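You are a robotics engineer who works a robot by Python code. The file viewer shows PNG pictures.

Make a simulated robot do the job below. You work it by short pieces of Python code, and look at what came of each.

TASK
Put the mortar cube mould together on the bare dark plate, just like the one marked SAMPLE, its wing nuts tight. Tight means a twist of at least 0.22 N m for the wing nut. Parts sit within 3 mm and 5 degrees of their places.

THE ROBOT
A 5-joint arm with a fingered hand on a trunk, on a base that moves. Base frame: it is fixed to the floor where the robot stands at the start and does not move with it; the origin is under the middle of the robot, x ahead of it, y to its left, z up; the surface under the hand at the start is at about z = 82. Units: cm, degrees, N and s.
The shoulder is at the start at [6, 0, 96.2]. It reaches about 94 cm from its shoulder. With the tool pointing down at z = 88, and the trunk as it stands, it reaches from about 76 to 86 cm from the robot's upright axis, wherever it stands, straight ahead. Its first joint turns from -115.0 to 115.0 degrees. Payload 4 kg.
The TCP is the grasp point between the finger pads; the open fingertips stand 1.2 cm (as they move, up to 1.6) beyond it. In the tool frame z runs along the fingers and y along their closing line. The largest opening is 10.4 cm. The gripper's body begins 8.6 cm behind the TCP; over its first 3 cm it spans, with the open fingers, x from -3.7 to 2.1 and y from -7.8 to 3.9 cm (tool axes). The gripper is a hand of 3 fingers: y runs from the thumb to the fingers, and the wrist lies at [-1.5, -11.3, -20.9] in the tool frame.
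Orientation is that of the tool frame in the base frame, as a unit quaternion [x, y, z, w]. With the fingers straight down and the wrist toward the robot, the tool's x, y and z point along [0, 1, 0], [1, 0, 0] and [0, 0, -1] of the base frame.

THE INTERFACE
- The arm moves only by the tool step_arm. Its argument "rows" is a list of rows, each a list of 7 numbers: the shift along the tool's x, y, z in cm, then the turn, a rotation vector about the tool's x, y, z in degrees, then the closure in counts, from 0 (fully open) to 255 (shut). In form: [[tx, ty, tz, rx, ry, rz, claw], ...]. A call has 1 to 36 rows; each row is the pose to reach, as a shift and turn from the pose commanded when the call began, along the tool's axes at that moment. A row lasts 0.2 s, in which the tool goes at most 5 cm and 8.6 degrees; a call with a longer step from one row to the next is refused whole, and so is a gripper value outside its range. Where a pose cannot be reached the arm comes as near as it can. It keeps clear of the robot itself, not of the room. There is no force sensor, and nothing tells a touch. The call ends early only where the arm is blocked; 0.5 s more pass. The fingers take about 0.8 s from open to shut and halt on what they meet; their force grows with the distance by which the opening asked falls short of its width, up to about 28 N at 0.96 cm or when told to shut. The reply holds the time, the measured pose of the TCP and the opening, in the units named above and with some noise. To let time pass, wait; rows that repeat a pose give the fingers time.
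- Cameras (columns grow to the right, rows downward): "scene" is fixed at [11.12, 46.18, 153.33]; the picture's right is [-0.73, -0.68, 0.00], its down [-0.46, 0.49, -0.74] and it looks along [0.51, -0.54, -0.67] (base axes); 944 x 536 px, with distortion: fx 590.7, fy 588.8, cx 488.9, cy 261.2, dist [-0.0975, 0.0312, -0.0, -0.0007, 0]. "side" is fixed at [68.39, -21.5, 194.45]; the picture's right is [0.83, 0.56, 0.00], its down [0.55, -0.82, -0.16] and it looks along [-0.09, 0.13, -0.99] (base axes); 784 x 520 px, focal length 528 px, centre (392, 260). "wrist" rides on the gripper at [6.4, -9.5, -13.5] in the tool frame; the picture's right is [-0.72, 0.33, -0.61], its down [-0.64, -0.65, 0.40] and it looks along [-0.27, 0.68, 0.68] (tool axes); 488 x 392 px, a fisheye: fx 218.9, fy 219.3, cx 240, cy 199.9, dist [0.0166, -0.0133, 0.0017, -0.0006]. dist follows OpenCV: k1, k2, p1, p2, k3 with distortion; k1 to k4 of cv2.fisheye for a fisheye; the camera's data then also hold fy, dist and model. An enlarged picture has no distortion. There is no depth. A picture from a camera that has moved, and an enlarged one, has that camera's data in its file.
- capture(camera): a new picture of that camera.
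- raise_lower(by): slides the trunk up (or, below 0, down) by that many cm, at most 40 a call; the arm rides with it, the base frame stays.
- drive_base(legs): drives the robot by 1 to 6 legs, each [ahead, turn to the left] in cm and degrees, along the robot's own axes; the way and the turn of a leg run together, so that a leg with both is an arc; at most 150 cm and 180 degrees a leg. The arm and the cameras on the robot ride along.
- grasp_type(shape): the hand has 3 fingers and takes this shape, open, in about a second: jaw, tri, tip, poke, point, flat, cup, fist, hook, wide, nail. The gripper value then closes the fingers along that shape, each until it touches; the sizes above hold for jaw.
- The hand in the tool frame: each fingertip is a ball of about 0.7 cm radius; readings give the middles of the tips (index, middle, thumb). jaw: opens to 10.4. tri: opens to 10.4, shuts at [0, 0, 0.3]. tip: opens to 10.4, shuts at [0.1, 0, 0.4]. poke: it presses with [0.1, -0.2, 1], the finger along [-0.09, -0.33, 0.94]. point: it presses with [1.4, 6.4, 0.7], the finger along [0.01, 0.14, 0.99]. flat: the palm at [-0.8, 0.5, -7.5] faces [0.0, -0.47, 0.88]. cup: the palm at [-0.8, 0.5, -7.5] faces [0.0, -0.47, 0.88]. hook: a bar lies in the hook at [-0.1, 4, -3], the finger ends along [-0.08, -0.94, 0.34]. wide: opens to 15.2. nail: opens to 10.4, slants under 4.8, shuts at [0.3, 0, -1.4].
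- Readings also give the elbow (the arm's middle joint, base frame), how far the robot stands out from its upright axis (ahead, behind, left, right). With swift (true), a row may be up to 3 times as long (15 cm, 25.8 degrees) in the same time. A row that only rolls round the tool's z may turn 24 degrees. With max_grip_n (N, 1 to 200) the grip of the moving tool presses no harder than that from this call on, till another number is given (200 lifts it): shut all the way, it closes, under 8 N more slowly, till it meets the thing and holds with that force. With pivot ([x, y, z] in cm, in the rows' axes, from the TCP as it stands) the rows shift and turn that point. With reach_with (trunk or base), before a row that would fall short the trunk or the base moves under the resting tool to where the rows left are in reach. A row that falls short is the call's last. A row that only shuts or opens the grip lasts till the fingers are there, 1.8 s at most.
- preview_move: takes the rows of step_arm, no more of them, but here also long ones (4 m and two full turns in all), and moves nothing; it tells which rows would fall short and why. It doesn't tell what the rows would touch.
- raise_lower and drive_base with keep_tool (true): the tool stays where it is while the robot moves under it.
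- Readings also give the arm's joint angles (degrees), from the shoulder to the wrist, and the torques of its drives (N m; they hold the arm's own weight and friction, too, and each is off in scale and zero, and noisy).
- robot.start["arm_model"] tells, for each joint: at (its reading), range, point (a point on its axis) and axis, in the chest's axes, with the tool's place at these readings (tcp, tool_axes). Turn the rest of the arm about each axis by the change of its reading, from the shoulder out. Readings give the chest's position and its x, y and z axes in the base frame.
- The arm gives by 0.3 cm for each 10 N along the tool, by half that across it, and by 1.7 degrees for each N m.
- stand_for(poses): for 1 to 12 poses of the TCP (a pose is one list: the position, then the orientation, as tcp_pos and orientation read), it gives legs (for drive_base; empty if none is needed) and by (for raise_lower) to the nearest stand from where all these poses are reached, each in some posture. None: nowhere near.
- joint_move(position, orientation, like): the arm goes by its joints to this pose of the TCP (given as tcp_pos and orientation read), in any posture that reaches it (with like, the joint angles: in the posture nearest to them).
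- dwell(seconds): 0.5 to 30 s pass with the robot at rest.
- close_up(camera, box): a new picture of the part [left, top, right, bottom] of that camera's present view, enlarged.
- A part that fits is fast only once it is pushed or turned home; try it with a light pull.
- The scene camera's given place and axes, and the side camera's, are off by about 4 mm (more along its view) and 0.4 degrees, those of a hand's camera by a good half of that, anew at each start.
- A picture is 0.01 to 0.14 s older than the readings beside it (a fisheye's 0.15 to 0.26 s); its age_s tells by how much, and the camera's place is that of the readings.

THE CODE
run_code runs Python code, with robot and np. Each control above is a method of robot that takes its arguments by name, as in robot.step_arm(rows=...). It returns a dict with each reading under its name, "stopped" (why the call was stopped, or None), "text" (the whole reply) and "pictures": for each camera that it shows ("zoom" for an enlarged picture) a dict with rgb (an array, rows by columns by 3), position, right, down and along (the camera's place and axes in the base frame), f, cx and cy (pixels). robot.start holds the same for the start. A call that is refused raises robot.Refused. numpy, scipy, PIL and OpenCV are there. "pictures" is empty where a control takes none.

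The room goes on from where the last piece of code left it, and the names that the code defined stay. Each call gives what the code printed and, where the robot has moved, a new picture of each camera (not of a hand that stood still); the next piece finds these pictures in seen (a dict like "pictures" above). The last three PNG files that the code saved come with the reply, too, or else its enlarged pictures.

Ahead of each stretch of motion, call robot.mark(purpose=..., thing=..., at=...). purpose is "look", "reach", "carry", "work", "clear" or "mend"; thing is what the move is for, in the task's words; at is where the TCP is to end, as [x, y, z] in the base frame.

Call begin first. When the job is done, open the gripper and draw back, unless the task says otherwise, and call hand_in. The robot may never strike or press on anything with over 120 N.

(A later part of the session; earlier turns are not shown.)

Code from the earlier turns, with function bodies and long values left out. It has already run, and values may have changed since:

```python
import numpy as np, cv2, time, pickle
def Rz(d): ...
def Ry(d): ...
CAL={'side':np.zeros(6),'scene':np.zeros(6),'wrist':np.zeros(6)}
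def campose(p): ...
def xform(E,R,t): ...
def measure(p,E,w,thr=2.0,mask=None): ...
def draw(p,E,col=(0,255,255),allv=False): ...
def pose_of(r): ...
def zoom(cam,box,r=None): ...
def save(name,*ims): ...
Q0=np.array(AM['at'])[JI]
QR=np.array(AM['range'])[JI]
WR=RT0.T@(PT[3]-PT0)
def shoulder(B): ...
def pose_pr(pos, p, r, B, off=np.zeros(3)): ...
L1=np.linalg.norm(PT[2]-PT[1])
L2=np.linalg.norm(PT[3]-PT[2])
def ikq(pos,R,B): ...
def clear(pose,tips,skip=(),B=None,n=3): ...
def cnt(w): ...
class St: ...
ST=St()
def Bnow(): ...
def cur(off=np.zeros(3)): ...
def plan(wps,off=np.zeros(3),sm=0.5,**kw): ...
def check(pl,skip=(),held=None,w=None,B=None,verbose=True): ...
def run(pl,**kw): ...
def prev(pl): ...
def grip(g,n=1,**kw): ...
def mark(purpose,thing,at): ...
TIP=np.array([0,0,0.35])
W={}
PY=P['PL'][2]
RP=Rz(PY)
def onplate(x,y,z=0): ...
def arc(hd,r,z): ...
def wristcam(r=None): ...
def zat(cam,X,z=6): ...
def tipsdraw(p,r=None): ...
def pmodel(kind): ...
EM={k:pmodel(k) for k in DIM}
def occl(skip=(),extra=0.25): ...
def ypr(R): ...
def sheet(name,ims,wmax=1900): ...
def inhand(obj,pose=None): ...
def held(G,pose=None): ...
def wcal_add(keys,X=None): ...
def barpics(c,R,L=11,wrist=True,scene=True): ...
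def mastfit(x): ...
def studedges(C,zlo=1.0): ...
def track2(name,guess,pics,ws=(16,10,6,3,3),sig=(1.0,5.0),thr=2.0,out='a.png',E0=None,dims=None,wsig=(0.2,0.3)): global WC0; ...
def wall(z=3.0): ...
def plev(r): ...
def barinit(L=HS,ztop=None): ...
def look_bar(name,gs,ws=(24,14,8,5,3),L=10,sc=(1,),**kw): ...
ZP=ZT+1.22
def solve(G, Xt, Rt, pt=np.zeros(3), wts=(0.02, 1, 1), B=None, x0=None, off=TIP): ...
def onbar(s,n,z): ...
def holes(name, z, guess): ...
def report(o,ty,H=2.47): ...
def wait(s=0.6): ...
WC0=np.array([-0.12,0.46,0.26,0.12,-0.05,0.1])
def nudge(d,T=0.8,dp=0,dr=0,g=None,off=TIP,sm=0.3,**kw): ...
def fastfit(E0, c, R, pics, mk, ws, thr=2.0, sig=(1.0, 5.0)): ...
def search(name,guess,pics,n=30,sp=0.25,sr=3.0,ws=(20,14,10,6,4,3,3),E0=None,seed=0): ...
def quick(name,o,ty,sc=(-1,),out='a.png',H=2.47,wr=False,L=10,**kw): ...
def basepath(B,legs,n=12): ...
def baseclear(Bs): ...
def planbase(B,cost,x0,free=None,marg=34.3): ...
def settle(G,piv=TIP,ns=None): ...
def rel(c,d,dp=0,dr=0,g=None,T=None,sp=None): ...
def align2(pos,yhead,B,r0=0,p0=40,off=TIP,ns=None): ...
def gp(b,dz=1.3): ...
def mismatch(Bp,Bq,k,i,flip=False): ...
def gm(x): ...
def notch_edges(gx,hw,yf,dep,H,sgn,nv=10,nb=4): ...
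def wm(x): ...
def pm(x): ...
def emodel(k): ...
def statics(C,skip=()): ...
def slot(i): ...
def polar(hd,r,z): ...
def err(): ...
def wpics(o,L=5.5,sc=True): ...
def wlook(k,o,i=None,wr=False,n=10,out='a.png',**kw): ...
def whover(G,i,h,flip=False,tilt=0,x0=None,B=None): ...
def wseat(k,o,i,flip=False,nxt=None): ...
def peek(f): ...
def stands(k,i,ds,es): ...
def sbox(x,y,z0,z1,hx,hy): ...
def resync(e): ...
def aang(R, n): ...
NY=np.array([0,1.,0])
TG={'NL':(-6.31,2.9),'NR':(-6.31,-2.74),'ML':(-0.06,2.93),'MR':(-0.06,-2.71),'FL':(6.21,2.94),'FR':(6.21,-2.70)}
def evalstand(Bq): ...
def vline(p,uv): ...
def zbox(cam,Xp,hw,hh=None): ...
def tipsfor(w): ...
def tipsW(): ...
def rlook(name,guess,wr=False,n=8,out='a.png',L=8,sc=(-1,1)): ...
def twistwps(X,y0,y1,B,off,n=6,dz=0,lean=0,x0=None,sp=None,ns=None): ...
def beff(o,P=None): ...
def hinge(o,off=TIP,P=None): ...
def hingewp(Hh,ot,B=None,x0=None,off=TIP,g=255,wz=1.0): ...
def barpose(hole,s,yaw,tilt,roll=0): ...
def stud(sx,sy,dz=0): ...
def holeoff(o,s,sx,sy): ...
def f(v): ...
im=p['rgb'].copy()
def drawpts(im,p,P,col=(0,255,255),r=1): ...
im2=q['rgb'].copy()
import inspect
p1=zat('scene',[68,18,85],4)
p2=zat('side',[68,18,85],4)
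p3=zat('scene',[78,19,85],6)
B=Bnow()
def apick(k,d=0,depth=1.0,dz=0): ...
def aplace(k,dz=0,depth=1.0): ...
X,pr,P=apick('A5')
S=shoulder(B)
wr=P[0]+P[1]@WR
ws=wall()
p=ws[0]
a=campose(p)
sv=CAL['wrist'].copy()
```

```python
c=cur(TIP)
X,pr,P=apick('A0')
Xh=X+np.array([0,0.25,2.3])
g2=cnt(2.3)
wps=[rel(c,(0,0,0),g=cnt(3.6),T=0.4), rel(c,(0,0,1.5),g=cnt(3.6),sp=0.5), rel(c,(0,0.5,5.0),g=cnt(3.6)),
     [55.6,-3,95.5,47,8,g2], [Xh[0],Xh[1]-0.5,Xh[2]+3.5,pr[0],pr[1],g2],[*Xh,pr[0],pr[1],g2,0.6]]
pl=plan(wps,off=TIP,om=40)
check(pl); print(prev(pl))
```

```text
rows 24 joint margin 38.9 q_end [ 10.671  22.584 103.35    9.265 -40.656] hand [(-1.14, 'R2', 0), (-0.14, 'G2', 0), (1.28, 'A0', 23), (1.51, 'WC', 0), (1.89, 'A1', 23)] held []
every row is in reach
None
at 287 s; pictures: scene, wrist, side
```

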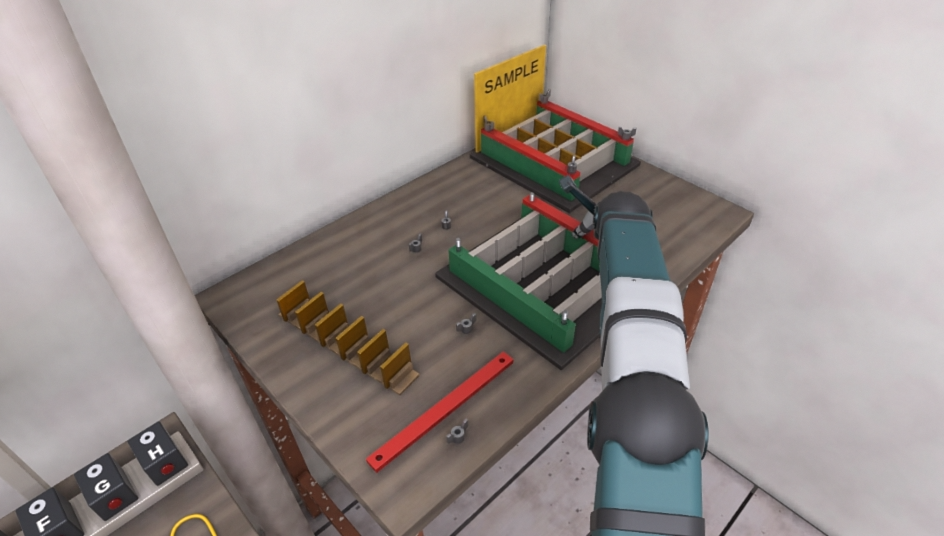

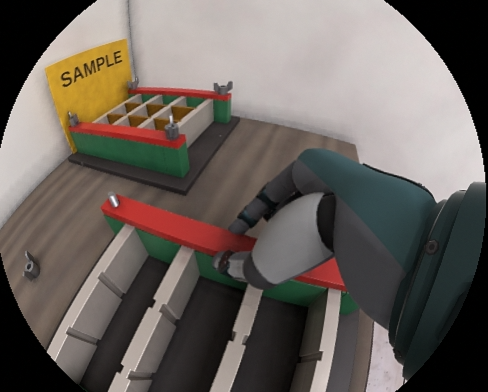

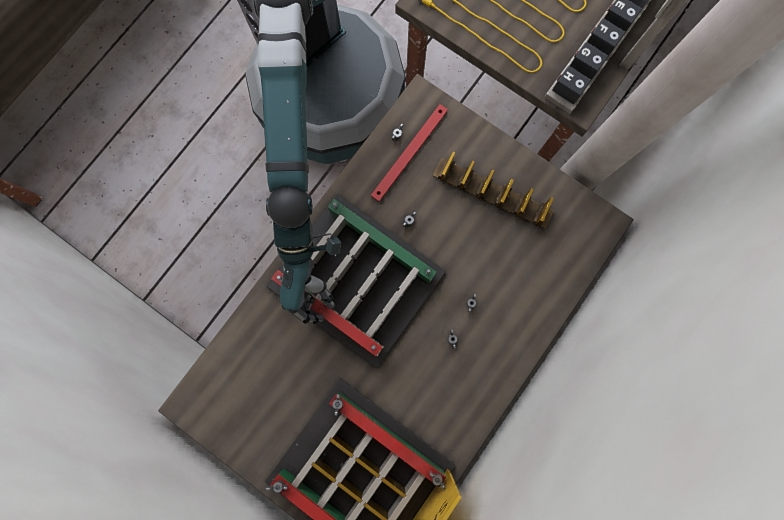

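```python
mark('clear','red clamp bar on the right',[53.4,-23.1,93.8])
grip(cnt(3.6))
mark('reach','amber divider',list(X))
c=cur(TIP)
wps=[rel(c,(0,0,1.5),sp=0.5), rel(c,(0,0.5,5.0),g=cnt(3.6)),
     [55.6,-3,95.5,47,8,g2], [Xh[0],Xh[1]-0.5,Xh[2]+3.5,pr[0],pr[1],g2],[*Xh,pr[0],pr[1],g2,0.6]]
pl=plan(wps,off=TIP,om=40)
check(pl)
run(pl)
```

```text
t 287.7 tcp [ 53.12 -23.58  89.01] err [-0.135  0.04   0.205] [-0.37   0.395  0.325] w 3.72 q [41.4 60.5 43.  27.2 52.5] tq [  0.49 -24.85  -8.64  -0.91   0.07] B [ -4.625  43.852  96.161 -12.996] tips [[0.07, 2.51, 0.41], [-0.89, -0.39, -4.84], [-0.03, -2.62, 0.31]]
rows 22 joint margin 38.9 q_end [ 10.671  22.589 103.344   9.268 -40.656] hand [(0.48, 'R2', 0), (0.86, 'G2', 0), (1.28, 'A0', 21), (1.84, 'WC', 0), (1.89, 'A1', 21)] held []
t 292.6 tcp [56.64 16.91 89.04] err [-0.338  0.121  0.039] [-0.097  0.63   0.417] w 2.01 q [ 10.7  22.2 103.7   9.7 -41.3] tq [  0.44 -15.73  -7.64  -0.85   0.15] B [ -4.628  43.854  96.161 -12.996] tips [[0.03, 1.79, 0.28], [-0.95, -0.4, -4.68], [0.02, -1.91, 0.28]]
at 293 s; pictures: scene, wrist, side
```

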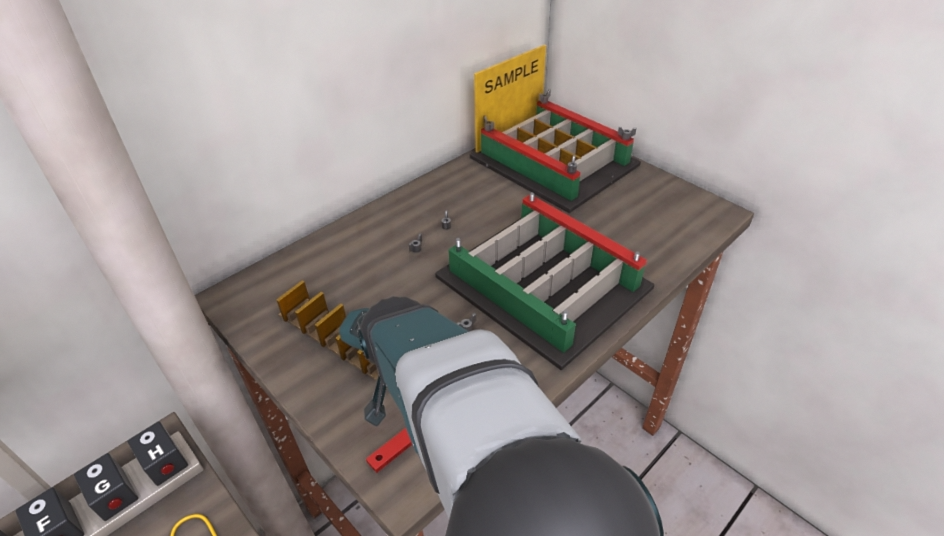

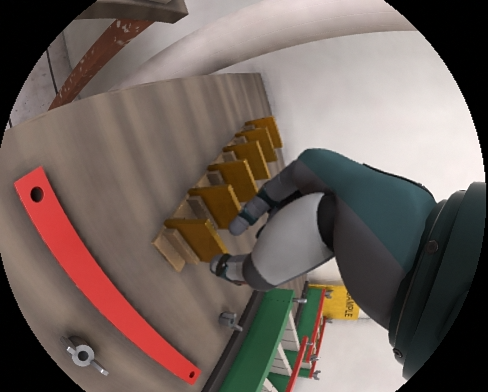

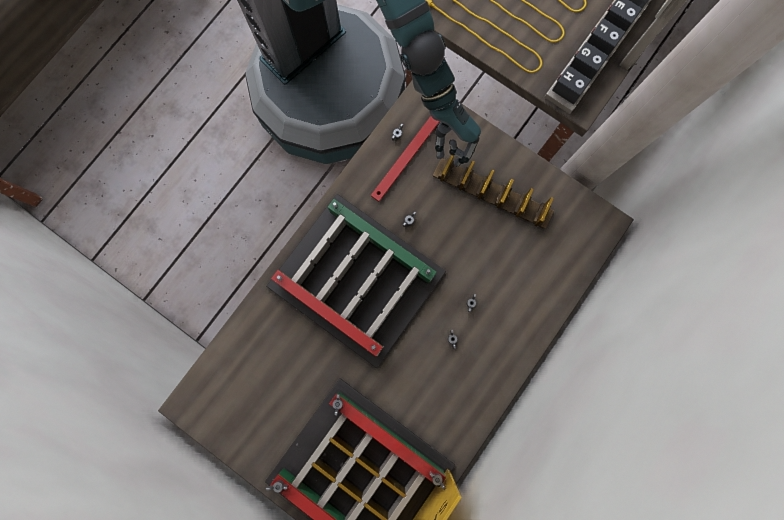

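```python
def wpix(Xw):
    # pixel of a world point in the fisheye (nominal)
    P=pose_of(ST.last); Xt=P[1].T@(np.array(Xw)-P[0])
    d=Xt-np.array([6.4,-9.5,-13.5]); Rc=np.array([[-0.72,0.33,-0.61],[-0.64,-0.65,0.40],[-0.27,0.68,0.68]])
    v=Rc@d; th=np.arctan2(np.hypot(v[0],v[1]),v[2]); td=th*(1+0.0166*th**2-0.0133*th**4)
    a=np.arctan2(v[1],v[0]); return 240+218.9*td*np.cos(a),199.9+219.3*td*np.sin(a)
def wz(Xw,h=60):
    u,v=wpix(Xw); u=min(max(u,h),488-h); v=min(max(v,h),392-h)
    return zoom('wrist',(u-h,v-h,u+h,v+h),ST.last)
k='A0'
pics=[zat('side',W[k][0]+[0,0,2],6), wz(W[k][0]+[0,0,1],55), wz(W['A2'][0],60), wz(W['R1'][0]+[0,-6,0],70), wz(W['R1'][0]+[0,8,0],60)]
w0=WC0.copy()
Pn=pose_of(ST.last)
WC0[:3]=Pn[1].T@np.array([0.15,-0.35,-0.3]); 
sv=W.pop(k); 
oA=track2('A',sv[:2],pics,ws=(14,10,6,3,3),sig=(0.15,1.0),wsig=(0.4,0.4))
W[k]=sv
print(CAL['wrist'], Pn[1]@CAL['wrist'][:3])
save('b.png',tipsdraw(pics[0])); 
```

```text
A c [57.078 16.452 84.857] plate [ 1.799 31.088  1.787] ypr [97.747  1.844 -1.977] moved [ 0.079  0.073 -0.063 -1.611 -2.171 -2.046] sd [0.01  0.014 0.015 0.265 0.128 0.186] fit 248 0.79 1040 0.87 wcam [-0.197  0.334  0.255  0.208  0.225  0.159]
[-0.197  0.334  0.255  0.208  0.225  0.159] [ 0.37  -0.242 -0.14 ]
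at 293 s; pictures: a.png, b.png
```

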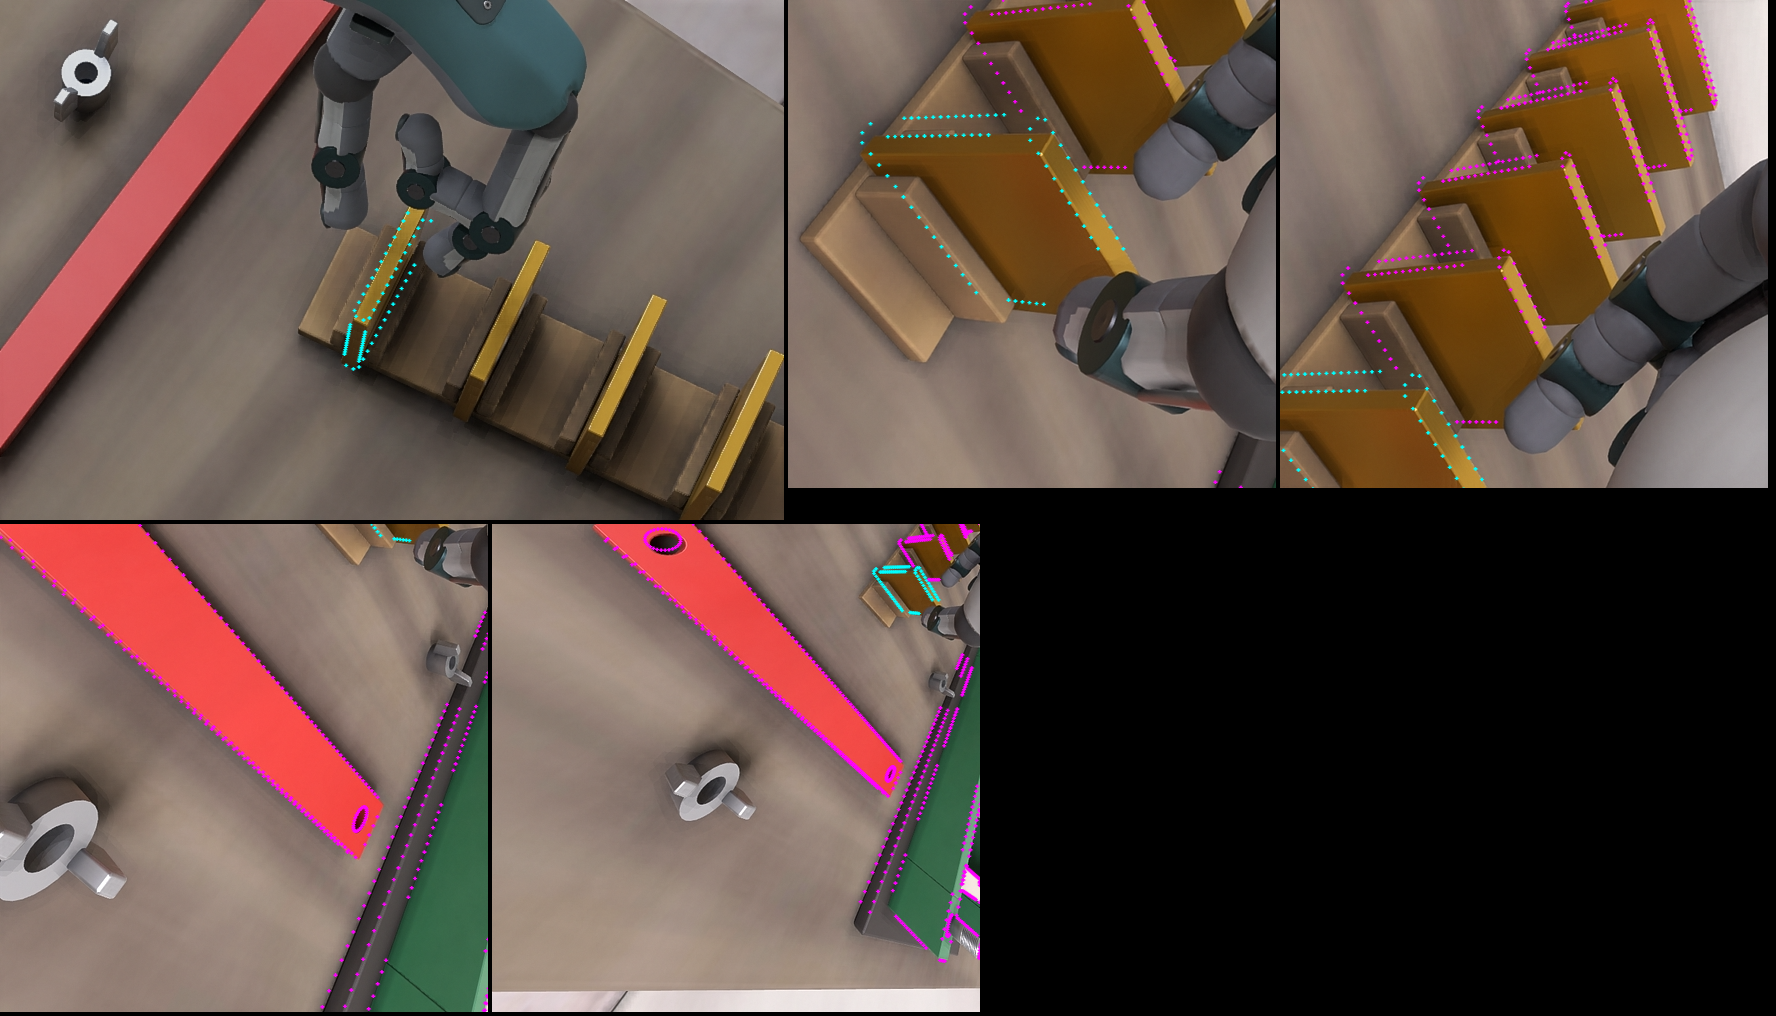

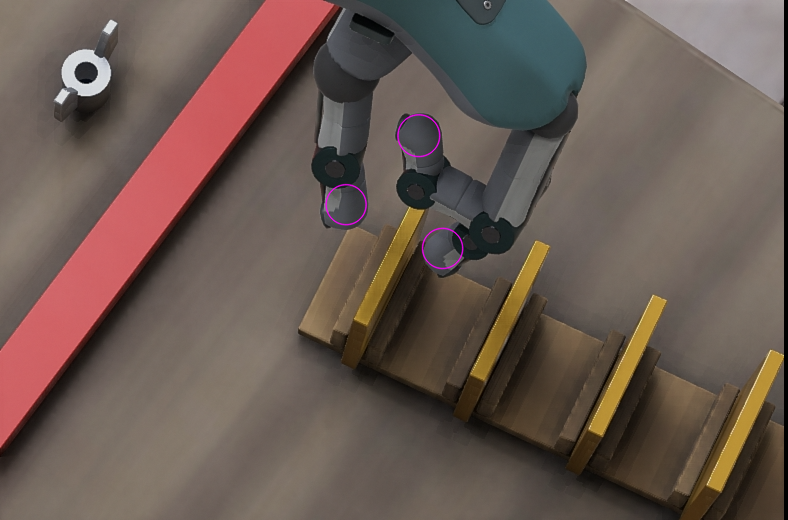

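```python
def nohand(f):
    sv=ST.last; r=dict(sv); r['tcp_pos']=[10,-40,100]; ST.last=r
    try: return f()
    finally: ST.last=sv
AM={}
for k in ['A0','A1','A2','A3','A4','A5']:
    sv=W.pop(k)
    def f():
        g=search('A',sv[:2],[p1,p2,p3],n=25,sp=0.25,sr=1.5,ws=(10,6,4,3,3))
        g=g[1:] if len(g)==3 else g
        return g
    g=nohand(f)
    W[k]=sv
    print(k,sv[0],g)
    break
```

```text
A0 [56.999 16.379 84.92 ] (array([56.977, 16.39 , 84.959]), array([[-0.134, -0.991,  0.   ],
       [ 0.991, -0.134, -0.002],
       [ 0.002, -0.   ,  1.   ]]))
at 293 s; pictures: none, as the robot has not moved
```

```python
for k in ['A0','A1','A2','A3','A4','A5']:
    sv=W.pop(k)
    g=nohand(lambda: search('A',sv[:2],[p1,p2,p3],n=25,sp=0.25,sr=1.5,ws=(10,6,4,3,3)))
    print(k,sv[0],g[0],ypr(g[1]))
    W[k]=(g[0],g[1],sv[2])
k='A0'
WC0[:]=0; CAL['wrist']=WC0.copy()
sv=W.pop(k)
g=search('A',sv[:2],[pics[1]],n=60,sp=0.4,sr=1.0,ws=(20,14,10,6,4,3,3))
W[k]=sv
print(g[0],ypr(g[1]), g[0]-sv[0])
im=draw(pics[1],xform(EM['A'],*g))
im2=tipsdraw(pics[1])
im3=nohand(lambda: draw(p2,xform(EM['A'],*sv[:2]))); im4=draw(pics[0],xform(EM['A'],*sv[:2]))
sheet('a.png',[im,im2,im3,im4])
```

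```text
A0 [56.999 16.379 84.92 ] [56.977 16.39  84.959] [97.7   -0.11  -0.012]
A1 [61.499 16.954 84.92 ] [61.484 16.964 84.928] [97.667 -0.074  0.118]
A2 [65.996 17.533 84.92 ] [65.954 17.556 84.939] [97.664 -0.249  0.429]
A3 [70.492 18.113 84.92 ] [70.443 18.138 84.918] [97.784 -0.59   1.043]
A4 [74.99  18.693 84.92 ] [74.974 18.707 84.933] [97.526 -0.097  0.094]
A5 [79.493 19.269 84.92 ] [79.485 19.279 84.937] [97.486  0.105 -0.382]
[56.986 16.081 84.909] [96.499  1.651 -1.466] [ 0.008 -0.309 -0.05 ]
Traceback (most recent call last):
  File "code145", line 12, in <module>
    im=draw(pics[1],xform(EM['A'],*g))
                    ~~~~~^^^^^^^^^^^^
ValueError: operands could not be broadcast together with shapes (128,) (3,3)
at 293 s; pictures: none, as the robot has not moved
```

```python
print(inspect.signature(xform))
im=draw(pics[1],xform(EM['A'],g[1],g[0]))
im2=tipsdraw(pics[1])
im3=nohand(lambda: draw(p2,xform(EM['A'],sv[1],sv[0]))); im4=draw(pics[0],xform(EM['A'],sv[1],sv[0]))
sheet('a.png',[im,im2,im3,im4])
```

```text
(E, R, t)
at 293 s; pictures: a.png
```

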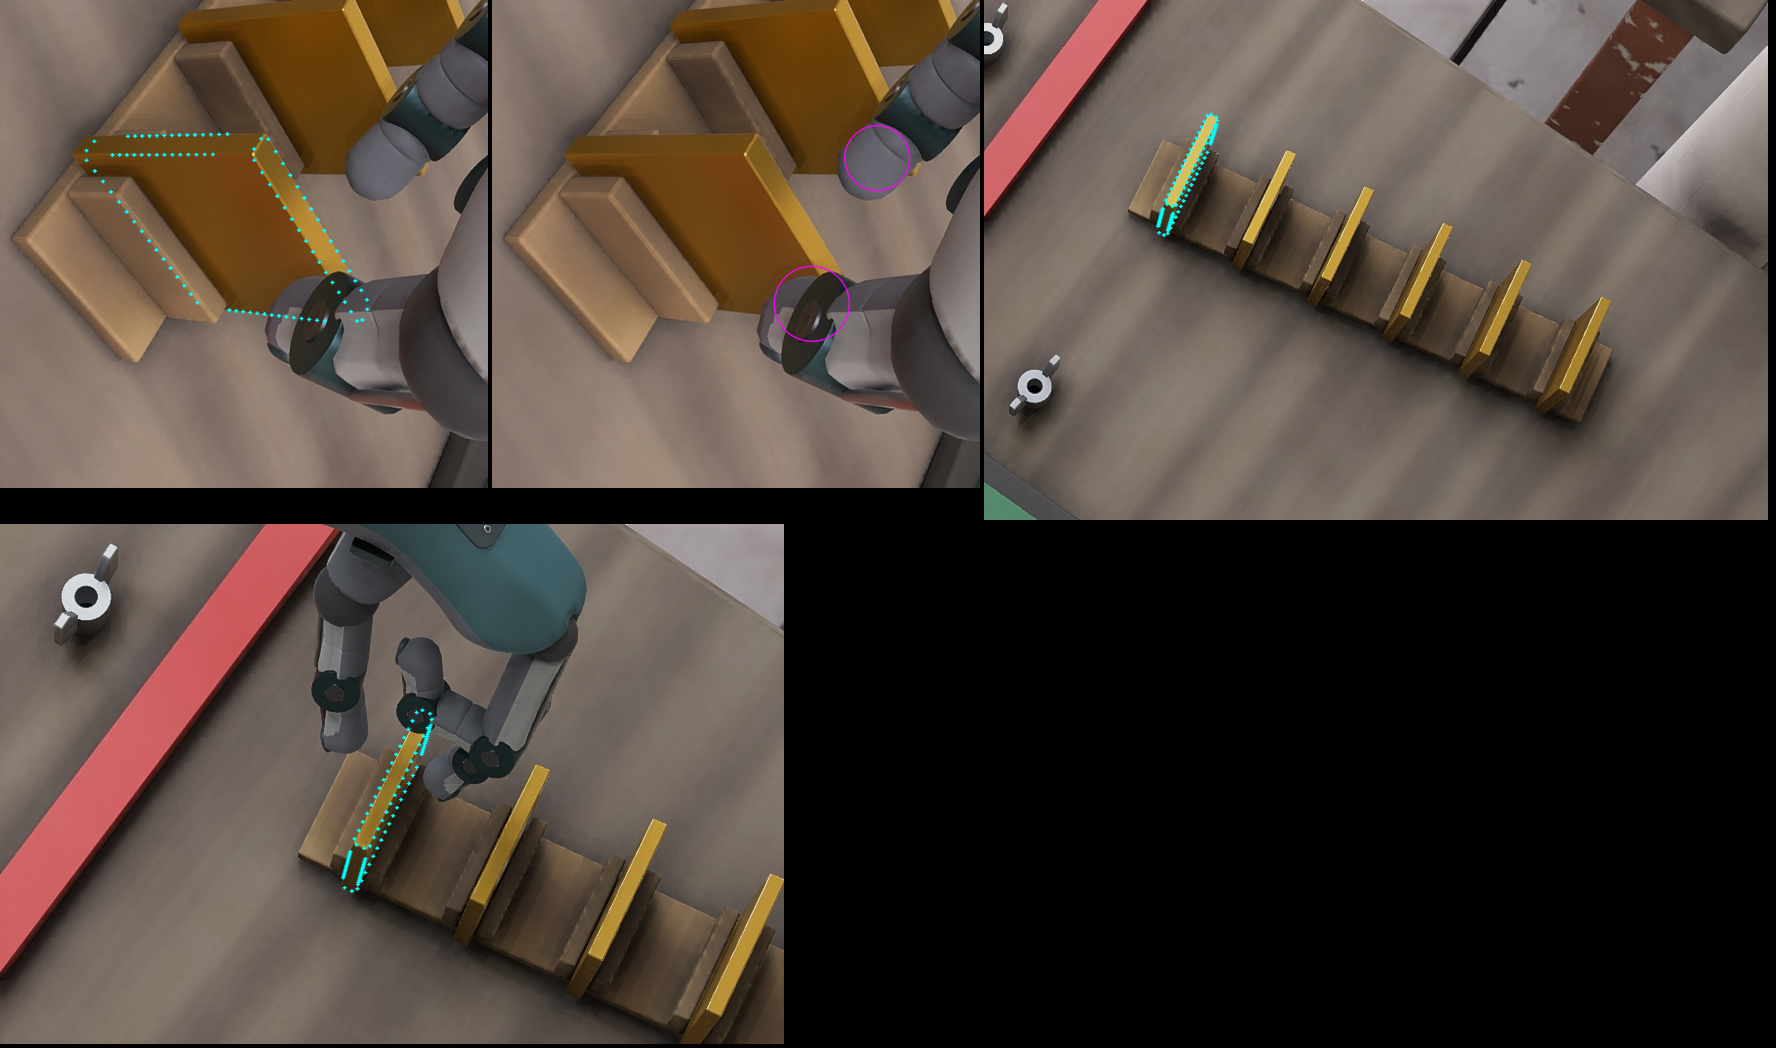

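```python
WC0[:]=w0; CAL['wrist']=WC0.copy()
def relb(c,d,dp=0,dr=0,g=None,T=None,sp=None):
    return rel(c,RP.T@np.array(d,float),dp,dr,g,T,sp)
c=cur(TIP)
pl=plan([relb(c,(0.33,-0.28,-0.8),T=0.4),relb(c,(0.35,-0.30,-2.15),T=0.6)],off=TIP)
check(pl,skip=('A0',))
run(pl)
pa=zat('side',W['A0'][0]+[0,0,2],6); pb=wz(W['A0'][0]+[0,0,1],55)
print(tipsW(), tipsW()[[0,2]].mean(0))
sheet('a.png',[tipsdraw(pa),pb['rgb']])
```

```text
rows 8 joint margin 40.7 q_end [ 10.797  25.101 103.46    6.639 -40.657] hand [(0.14, 'A1', 7), (1.89, 'rack', 7), (3.89, 'table', 7), (4.41, 'A2', 7)] held []
t 294.6 tcp [57.04 16.57 86.85] err [-0.288  0.081 -0.001] [-0.271  0.599  0.466] w 2.01 q [ 10.8  24.7 103.9   7.1 -41.3] tq [  0.59 -16.14  -7.14  -0.83   0.04] B [ -4.629  43.856  96.161 -12.996] tips [[0.03, 1.79, 0.28], [-0.95, -0.4, -4.68], [0.02, -1.91, 0.28]]
[[58.824 16.718 86.568]
 [56.51  17.828 91.444]
 [55.162 16.192 86.613]] [56.993 16.455 86.591]
at 295 s; pictures: scene, wrist, side, a.png
```

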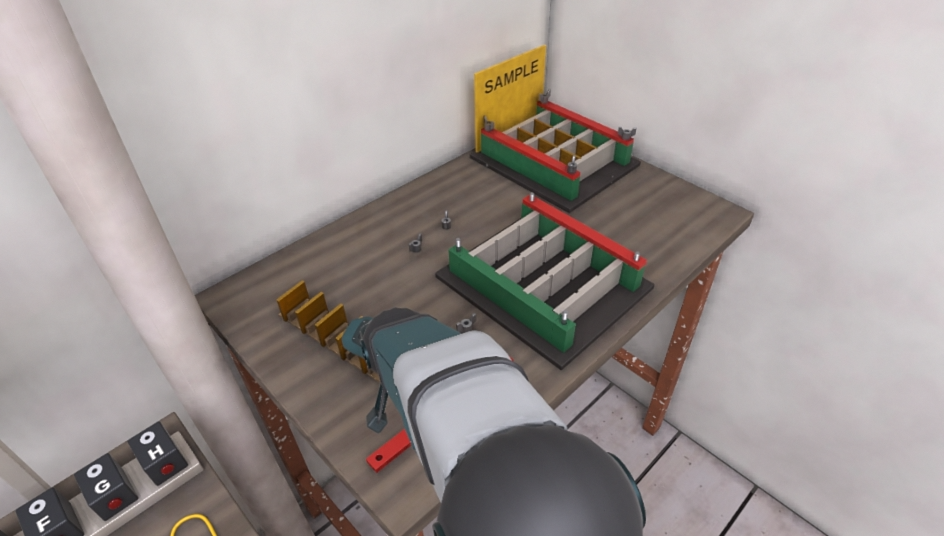

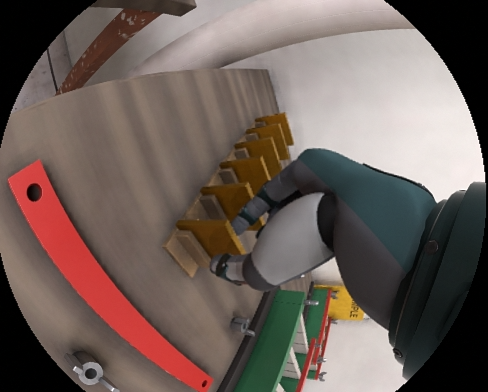

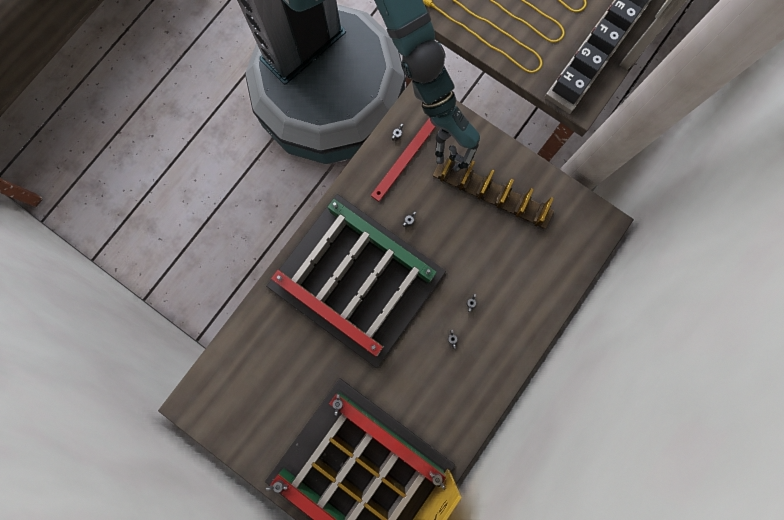

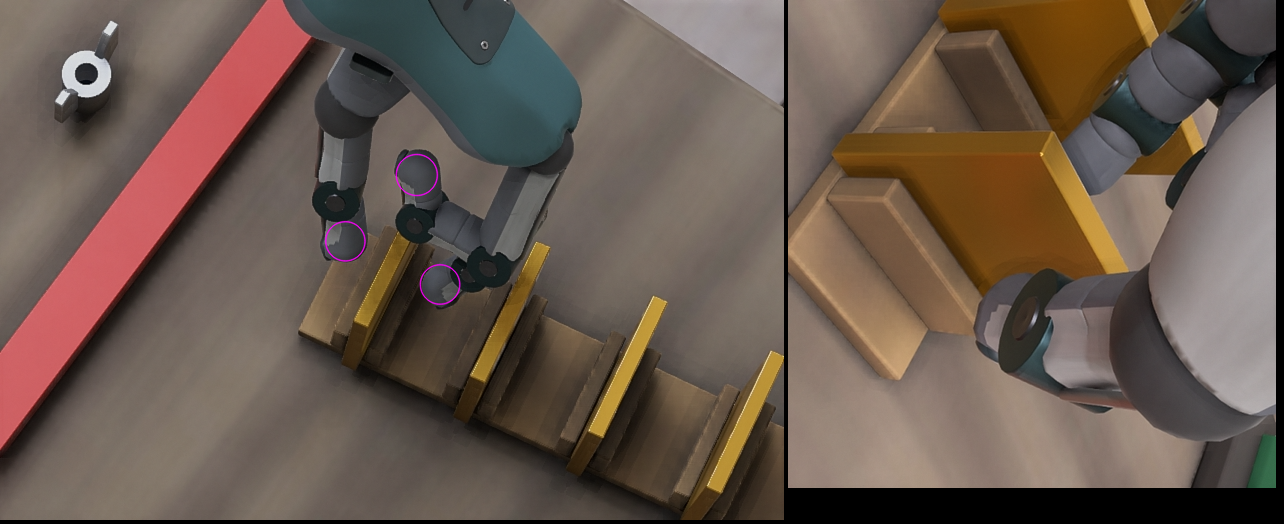

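```python
grip(255,max_grip_n=3)
mark('carry','amber divider',list(aplace('NR')[0]))
c=cur(TIP)
pl=plan([relb(c,(0,0,0.6),T=0.6),relb(c,(0,0,3.0),T=0.8)],off=TIP)
run(pl)
A0=W.pop('A0')
X=A0[0]+[0,0,3]
pa=zat('side',X,6); pb=wz(X,55)
print(tipsW(), tipsW()[[0,2]].mean(0))
g=search('A',(X,A0[1]),[pa,pb],n=40,sp=0.4,sr=3.0); print(g[0],ypr(g[1]))
sheet('a.png',[draw(pa,xform(EM['A'],g[1],g[0])),draw(pb,xform(EM['A'],g[1],g[0]))])
```

```text
t 295.9 tcp [57.04 16.58 86.84] err [-0.288  0.091 -0.011] [-0.271  0.599  0.466] w 0.0 q [ 10.8  24.7 103.9   7.1 -41.3] tq [  0.7  -16.32  -7.47  -0.83   0.11] B [ -4.63   43.858  96.161 -12.996] tips [[0.07, 0.67, 0.5], [-0.88, -0.34, -4.97], [0.0, -1.03, 0.28]]
t 298.2 tcp [57.16 16.75 90.02] err [-0.168  0.261  0.169] [-0.188  0.564  0.644] w 0.12 q [ 10.7  22.1 102.2  11.4 -41.2] tq [  0.14 -16.61  -8.34  -0.88   0.11] B [ -4.631  43.859  96.161 -12.996] tips [[0.09, 0.66, 0.38], [-0.94, -0.41, -5.23], [0.0, -1.03, 0.28]]
[[57.823 16.749 89.635]
 [56.581 18.259 95.099]
 [56.157 16.475 89.782]] [56.99  16.612 89.708]
[57.055 16.491 88.097] [100.015  -2.126   0.461]
at 298 s; pictures: scene, wrist, side, a.png
```

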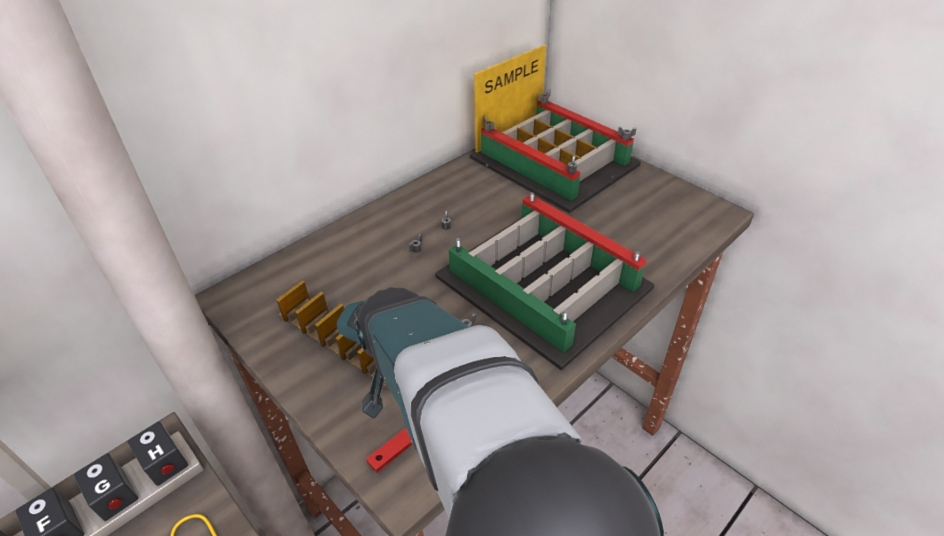

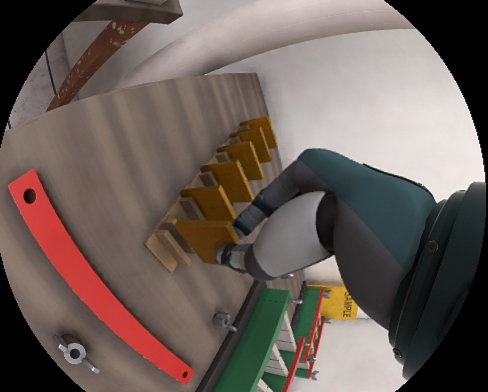

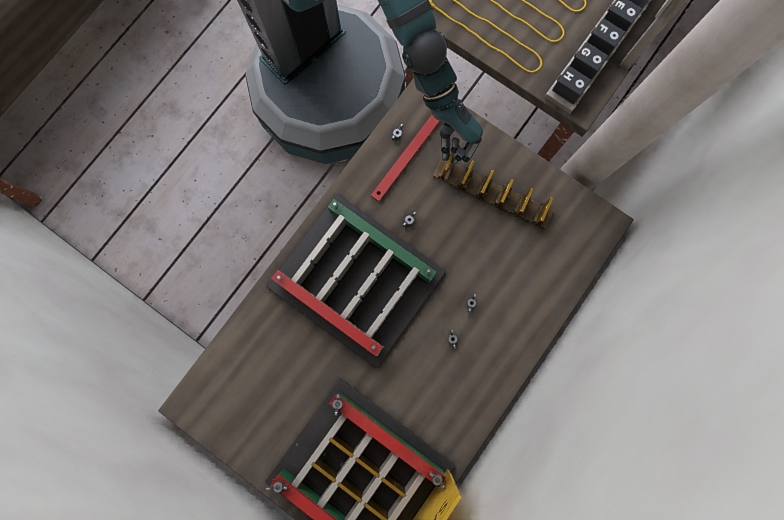

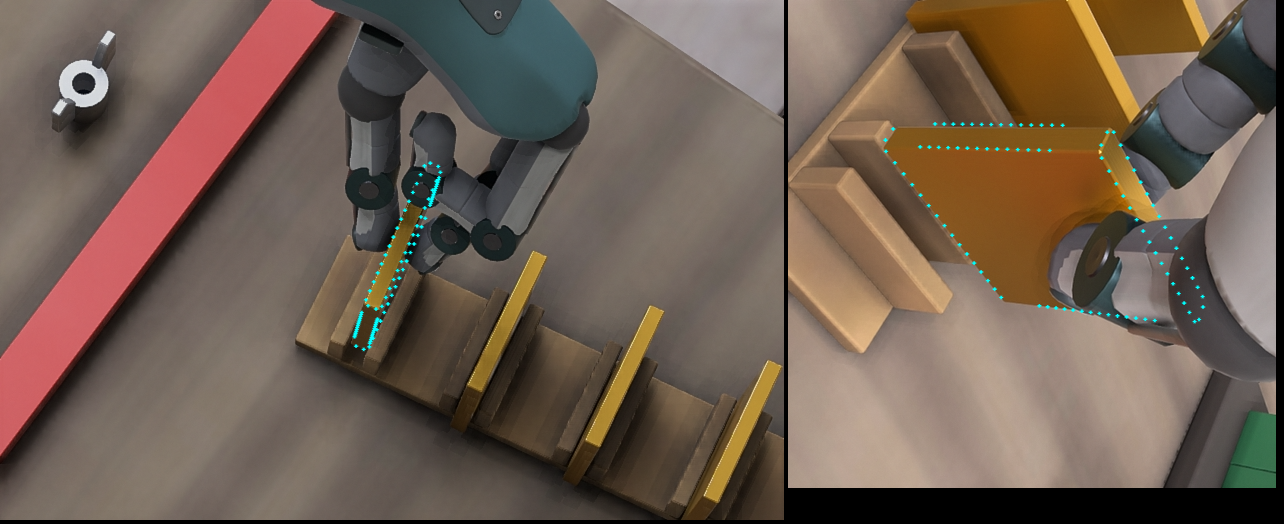

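```python
def awps(X1,y1,y0=7.4,zt=94.5,n=6,g=255):
    c=cur(TIP); X0=np.array(c[:3]); p,r=c[3:5]; wps=[]
    for i in range(1,n+1):
        s=i/n
        X=X0+(X1-X0)*np.array([s,s,0]); 
        X[2]=X1[2] if i==n else (zt if s>0.3 else X0[2]+(zt-X0[2])*0.75)
        if i==n-1: X[2]=max(X1[2]+0.9,min(zt,X1[2]+1.4))
        (p,r),_=align2(X,y0+(y1-y0)*min(1,s*n/(n-0.6)),Bnow(),r0=r,p0=p,off=TIP,ns=NY)
        wps.append([*X,p,r,g]+([0.7] if i==n else []))
    return wps
Xp,pr,P=aplace('NR',dz=4.94+1.1)
print(Xp)
wps=awps(Xp+np.array([0,0.25,0]),PY-90)
for w in wps: print(np.round(w,2))
pl=plan(wps,off=TIP,om=36)
check(pl); prev(pl)
```

```text
[ 47.59  -17.015  93.05 ]
[ 55.72  10.81  93.26  39.52 -24.01 255.  ]
[ 54.1    5.3   94.5   37.27  -8.07 255.  ]
[ 52.47  -0.22  94.5   37.28   8.12 255.  ]
[ 50.84  -5.73  94.5   39.78  25.17 255.  ]
[ 49.22 -11.25  94.45  46.4   44.14 255.  ]
[ 47.59 -16.76  93.05  49.32  49.63 255.     0.7 ]
rows 21 joint margin 40.6 q_end [41.876 38.331 75.53  16.824 49.63 ] hand [(3.34, 'A1', 0), (4.93, 'WA', 20), (4.94, 'WC', 20), (5.09, 'sNR', 20), (5.14, 'rack', 0)] held []
every row is in reach
at 298 s; pictures: scene, wrist, side
```

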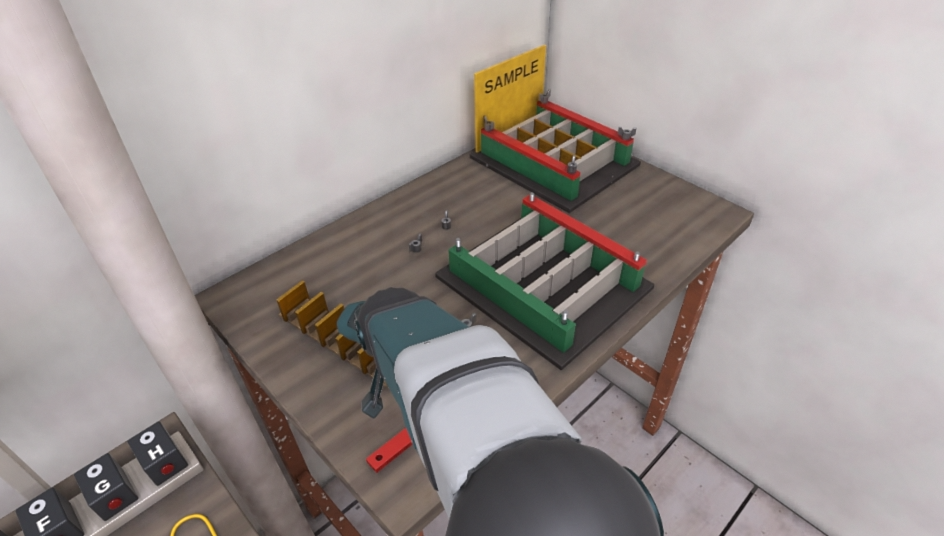

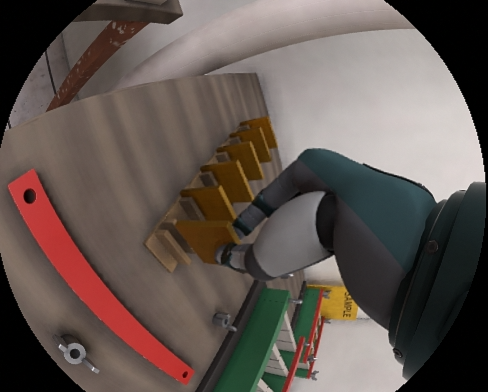

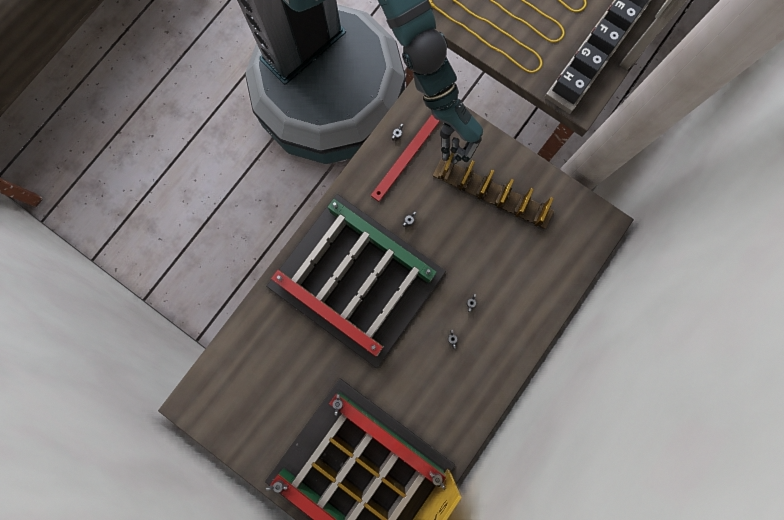

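```python
run(pl)
wait(0.5)
def aguess(tilts=(0,),depth=1.0):
    P=pose_of(ST.last); t=tipsW()[[0,2]].mean(0)+np.array([0.1,-0.35,-0.2])
    gs=[]
    for th in tilts:
        R=Rz(PY)@Ry(th)
        gs.append((t-R@np.array([0,0,2.47-depth]),R))
    return gs
gs=aguess((0,10,-10,20,-20,35,-35,50,-50,62,-62))
X=gs[0][0]
pa=zat('side',X,6); pc=zat('scene',X,6); pb=wz(X,60)
g=search('A',gs,[pa,pb,pc],n=90,sp=0.3,sr=3.0); print(g[0],ypr(RP.T@g[1]))
sheet('a.png',[draw(p,xform(EM['A'],g[1],g[0])) for p in (pa,pb,pc)])
```

```text
t 302.8 tcp [ 47.34 -16.53  93.47] err [-0.048  0.226  0.134] [-0.233  0.497  0.468] w 0.01 q [41.9 37.8 76.  17.  49. ] tq [  0.68 -22.02  -8.65  -1.23   0.07] B [ -4.631  43.859  96.161 -12.996] tips [[0.1, 0.81, 0.55], [-0.83, -0.39, -5.27], [0.0, -1.03, 0.28]]
t 303.3 tcp [ 47.29 -16.64  93.54] err [-0.098  0.116  0.204] [-0.342  0.499  0.433] w 0.01 q [41.9 37.8 75.9 17.  48.9] tq [  0.5  -20.89  -9.15  -1.04   0.09] B [ -4.631  43.859  96.161 -12.997] tips [[0.1, 0.81, 0.55], [-0.83, -0.39, -5.27], [0.0, -1.03, 0.28]]
[ 47.945 -16.718  91.585] [  4.312 -27.956  -0.049]
at 303 s; pictures: scene, wrist, side, a.png
```

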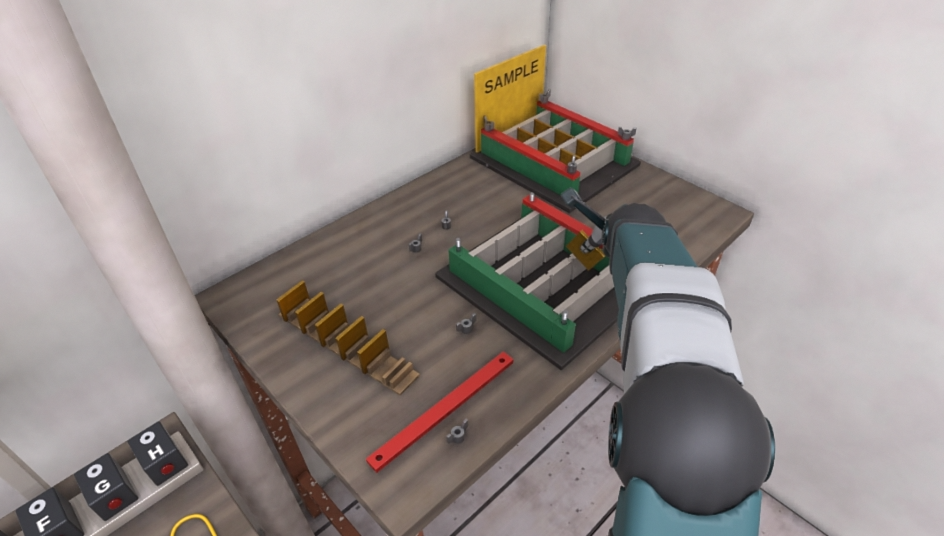

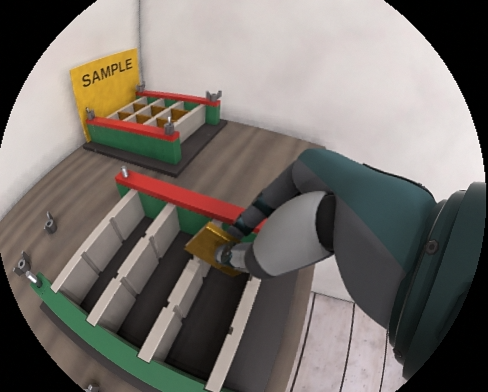

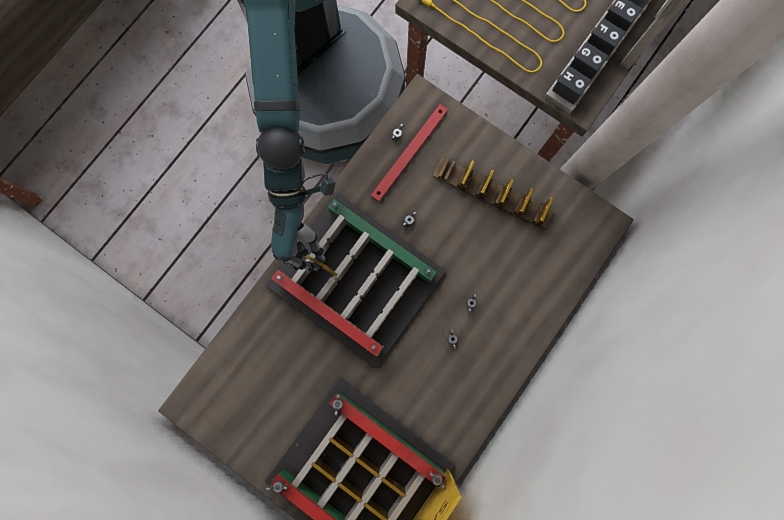

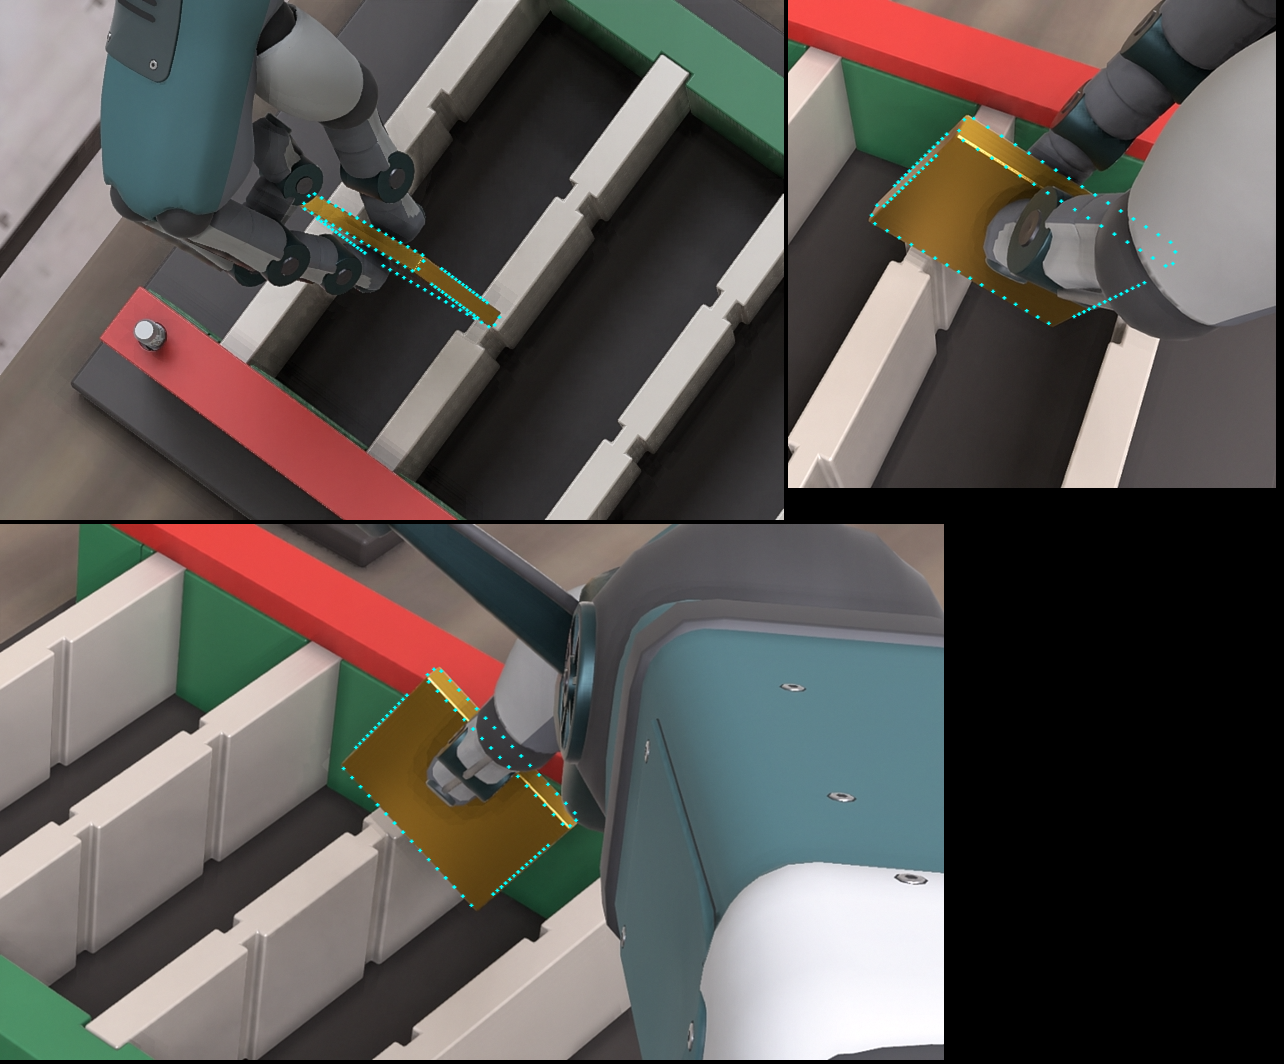

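```python
def alook(gs,n=40,wr=True,out='a.png',full=True):
    if not isinstance(gs,list): gs=[gs]
    X=gs[0][0]
    pa=zat('side',X,6); pc=zat('scene',X,6); pb=wz(X+[0,0,-1],62)
    g=search('A',gs,[pa,pb,pc],n=n,sp=0.25,sr=3.0)
    if full:
        pics=[pa,pc,pb,zoom('wrist',(20,190,170,340),ST.last),zoom('wrist',(130,240,280,390),ST.last)]
        g=track2('A',g,pics,ws=(6,4,3),out=out)
    else:
        sheet(out,[draw(p,xform(EM['A'],g[1],g[0])) for p in (pa,pb,pc)])
        print(g[0],ypr(RP.T@g[1]))
    return g
oa=g
grip(255,n=3,max_grip_n=2)
oa=alook([oa]+aguess((0,-10,-20)),full=False)
```

```text
t 304.1 tcp [ 47.29 -16.63  93.52] err [-0.098  0.126  0.184] [-0.342  0.499  0.433] w 0.01 q [41.9 37.8 75.9 17.  48.9] tq [  0.5  -21.56  -9.17  -1.15   0.12] B [ -4.632  43.859  96.161 -12.997] tips [[0.1, 0.81, 0.55], [-0.84, -0.44, -5.22], [0.0, -1.03, 0.28]]
[ 47.805 -16.719  91.509] [  5.704 -24.18    0.139]
at 304 s; pictures: scene, wrist, side, a.png
```

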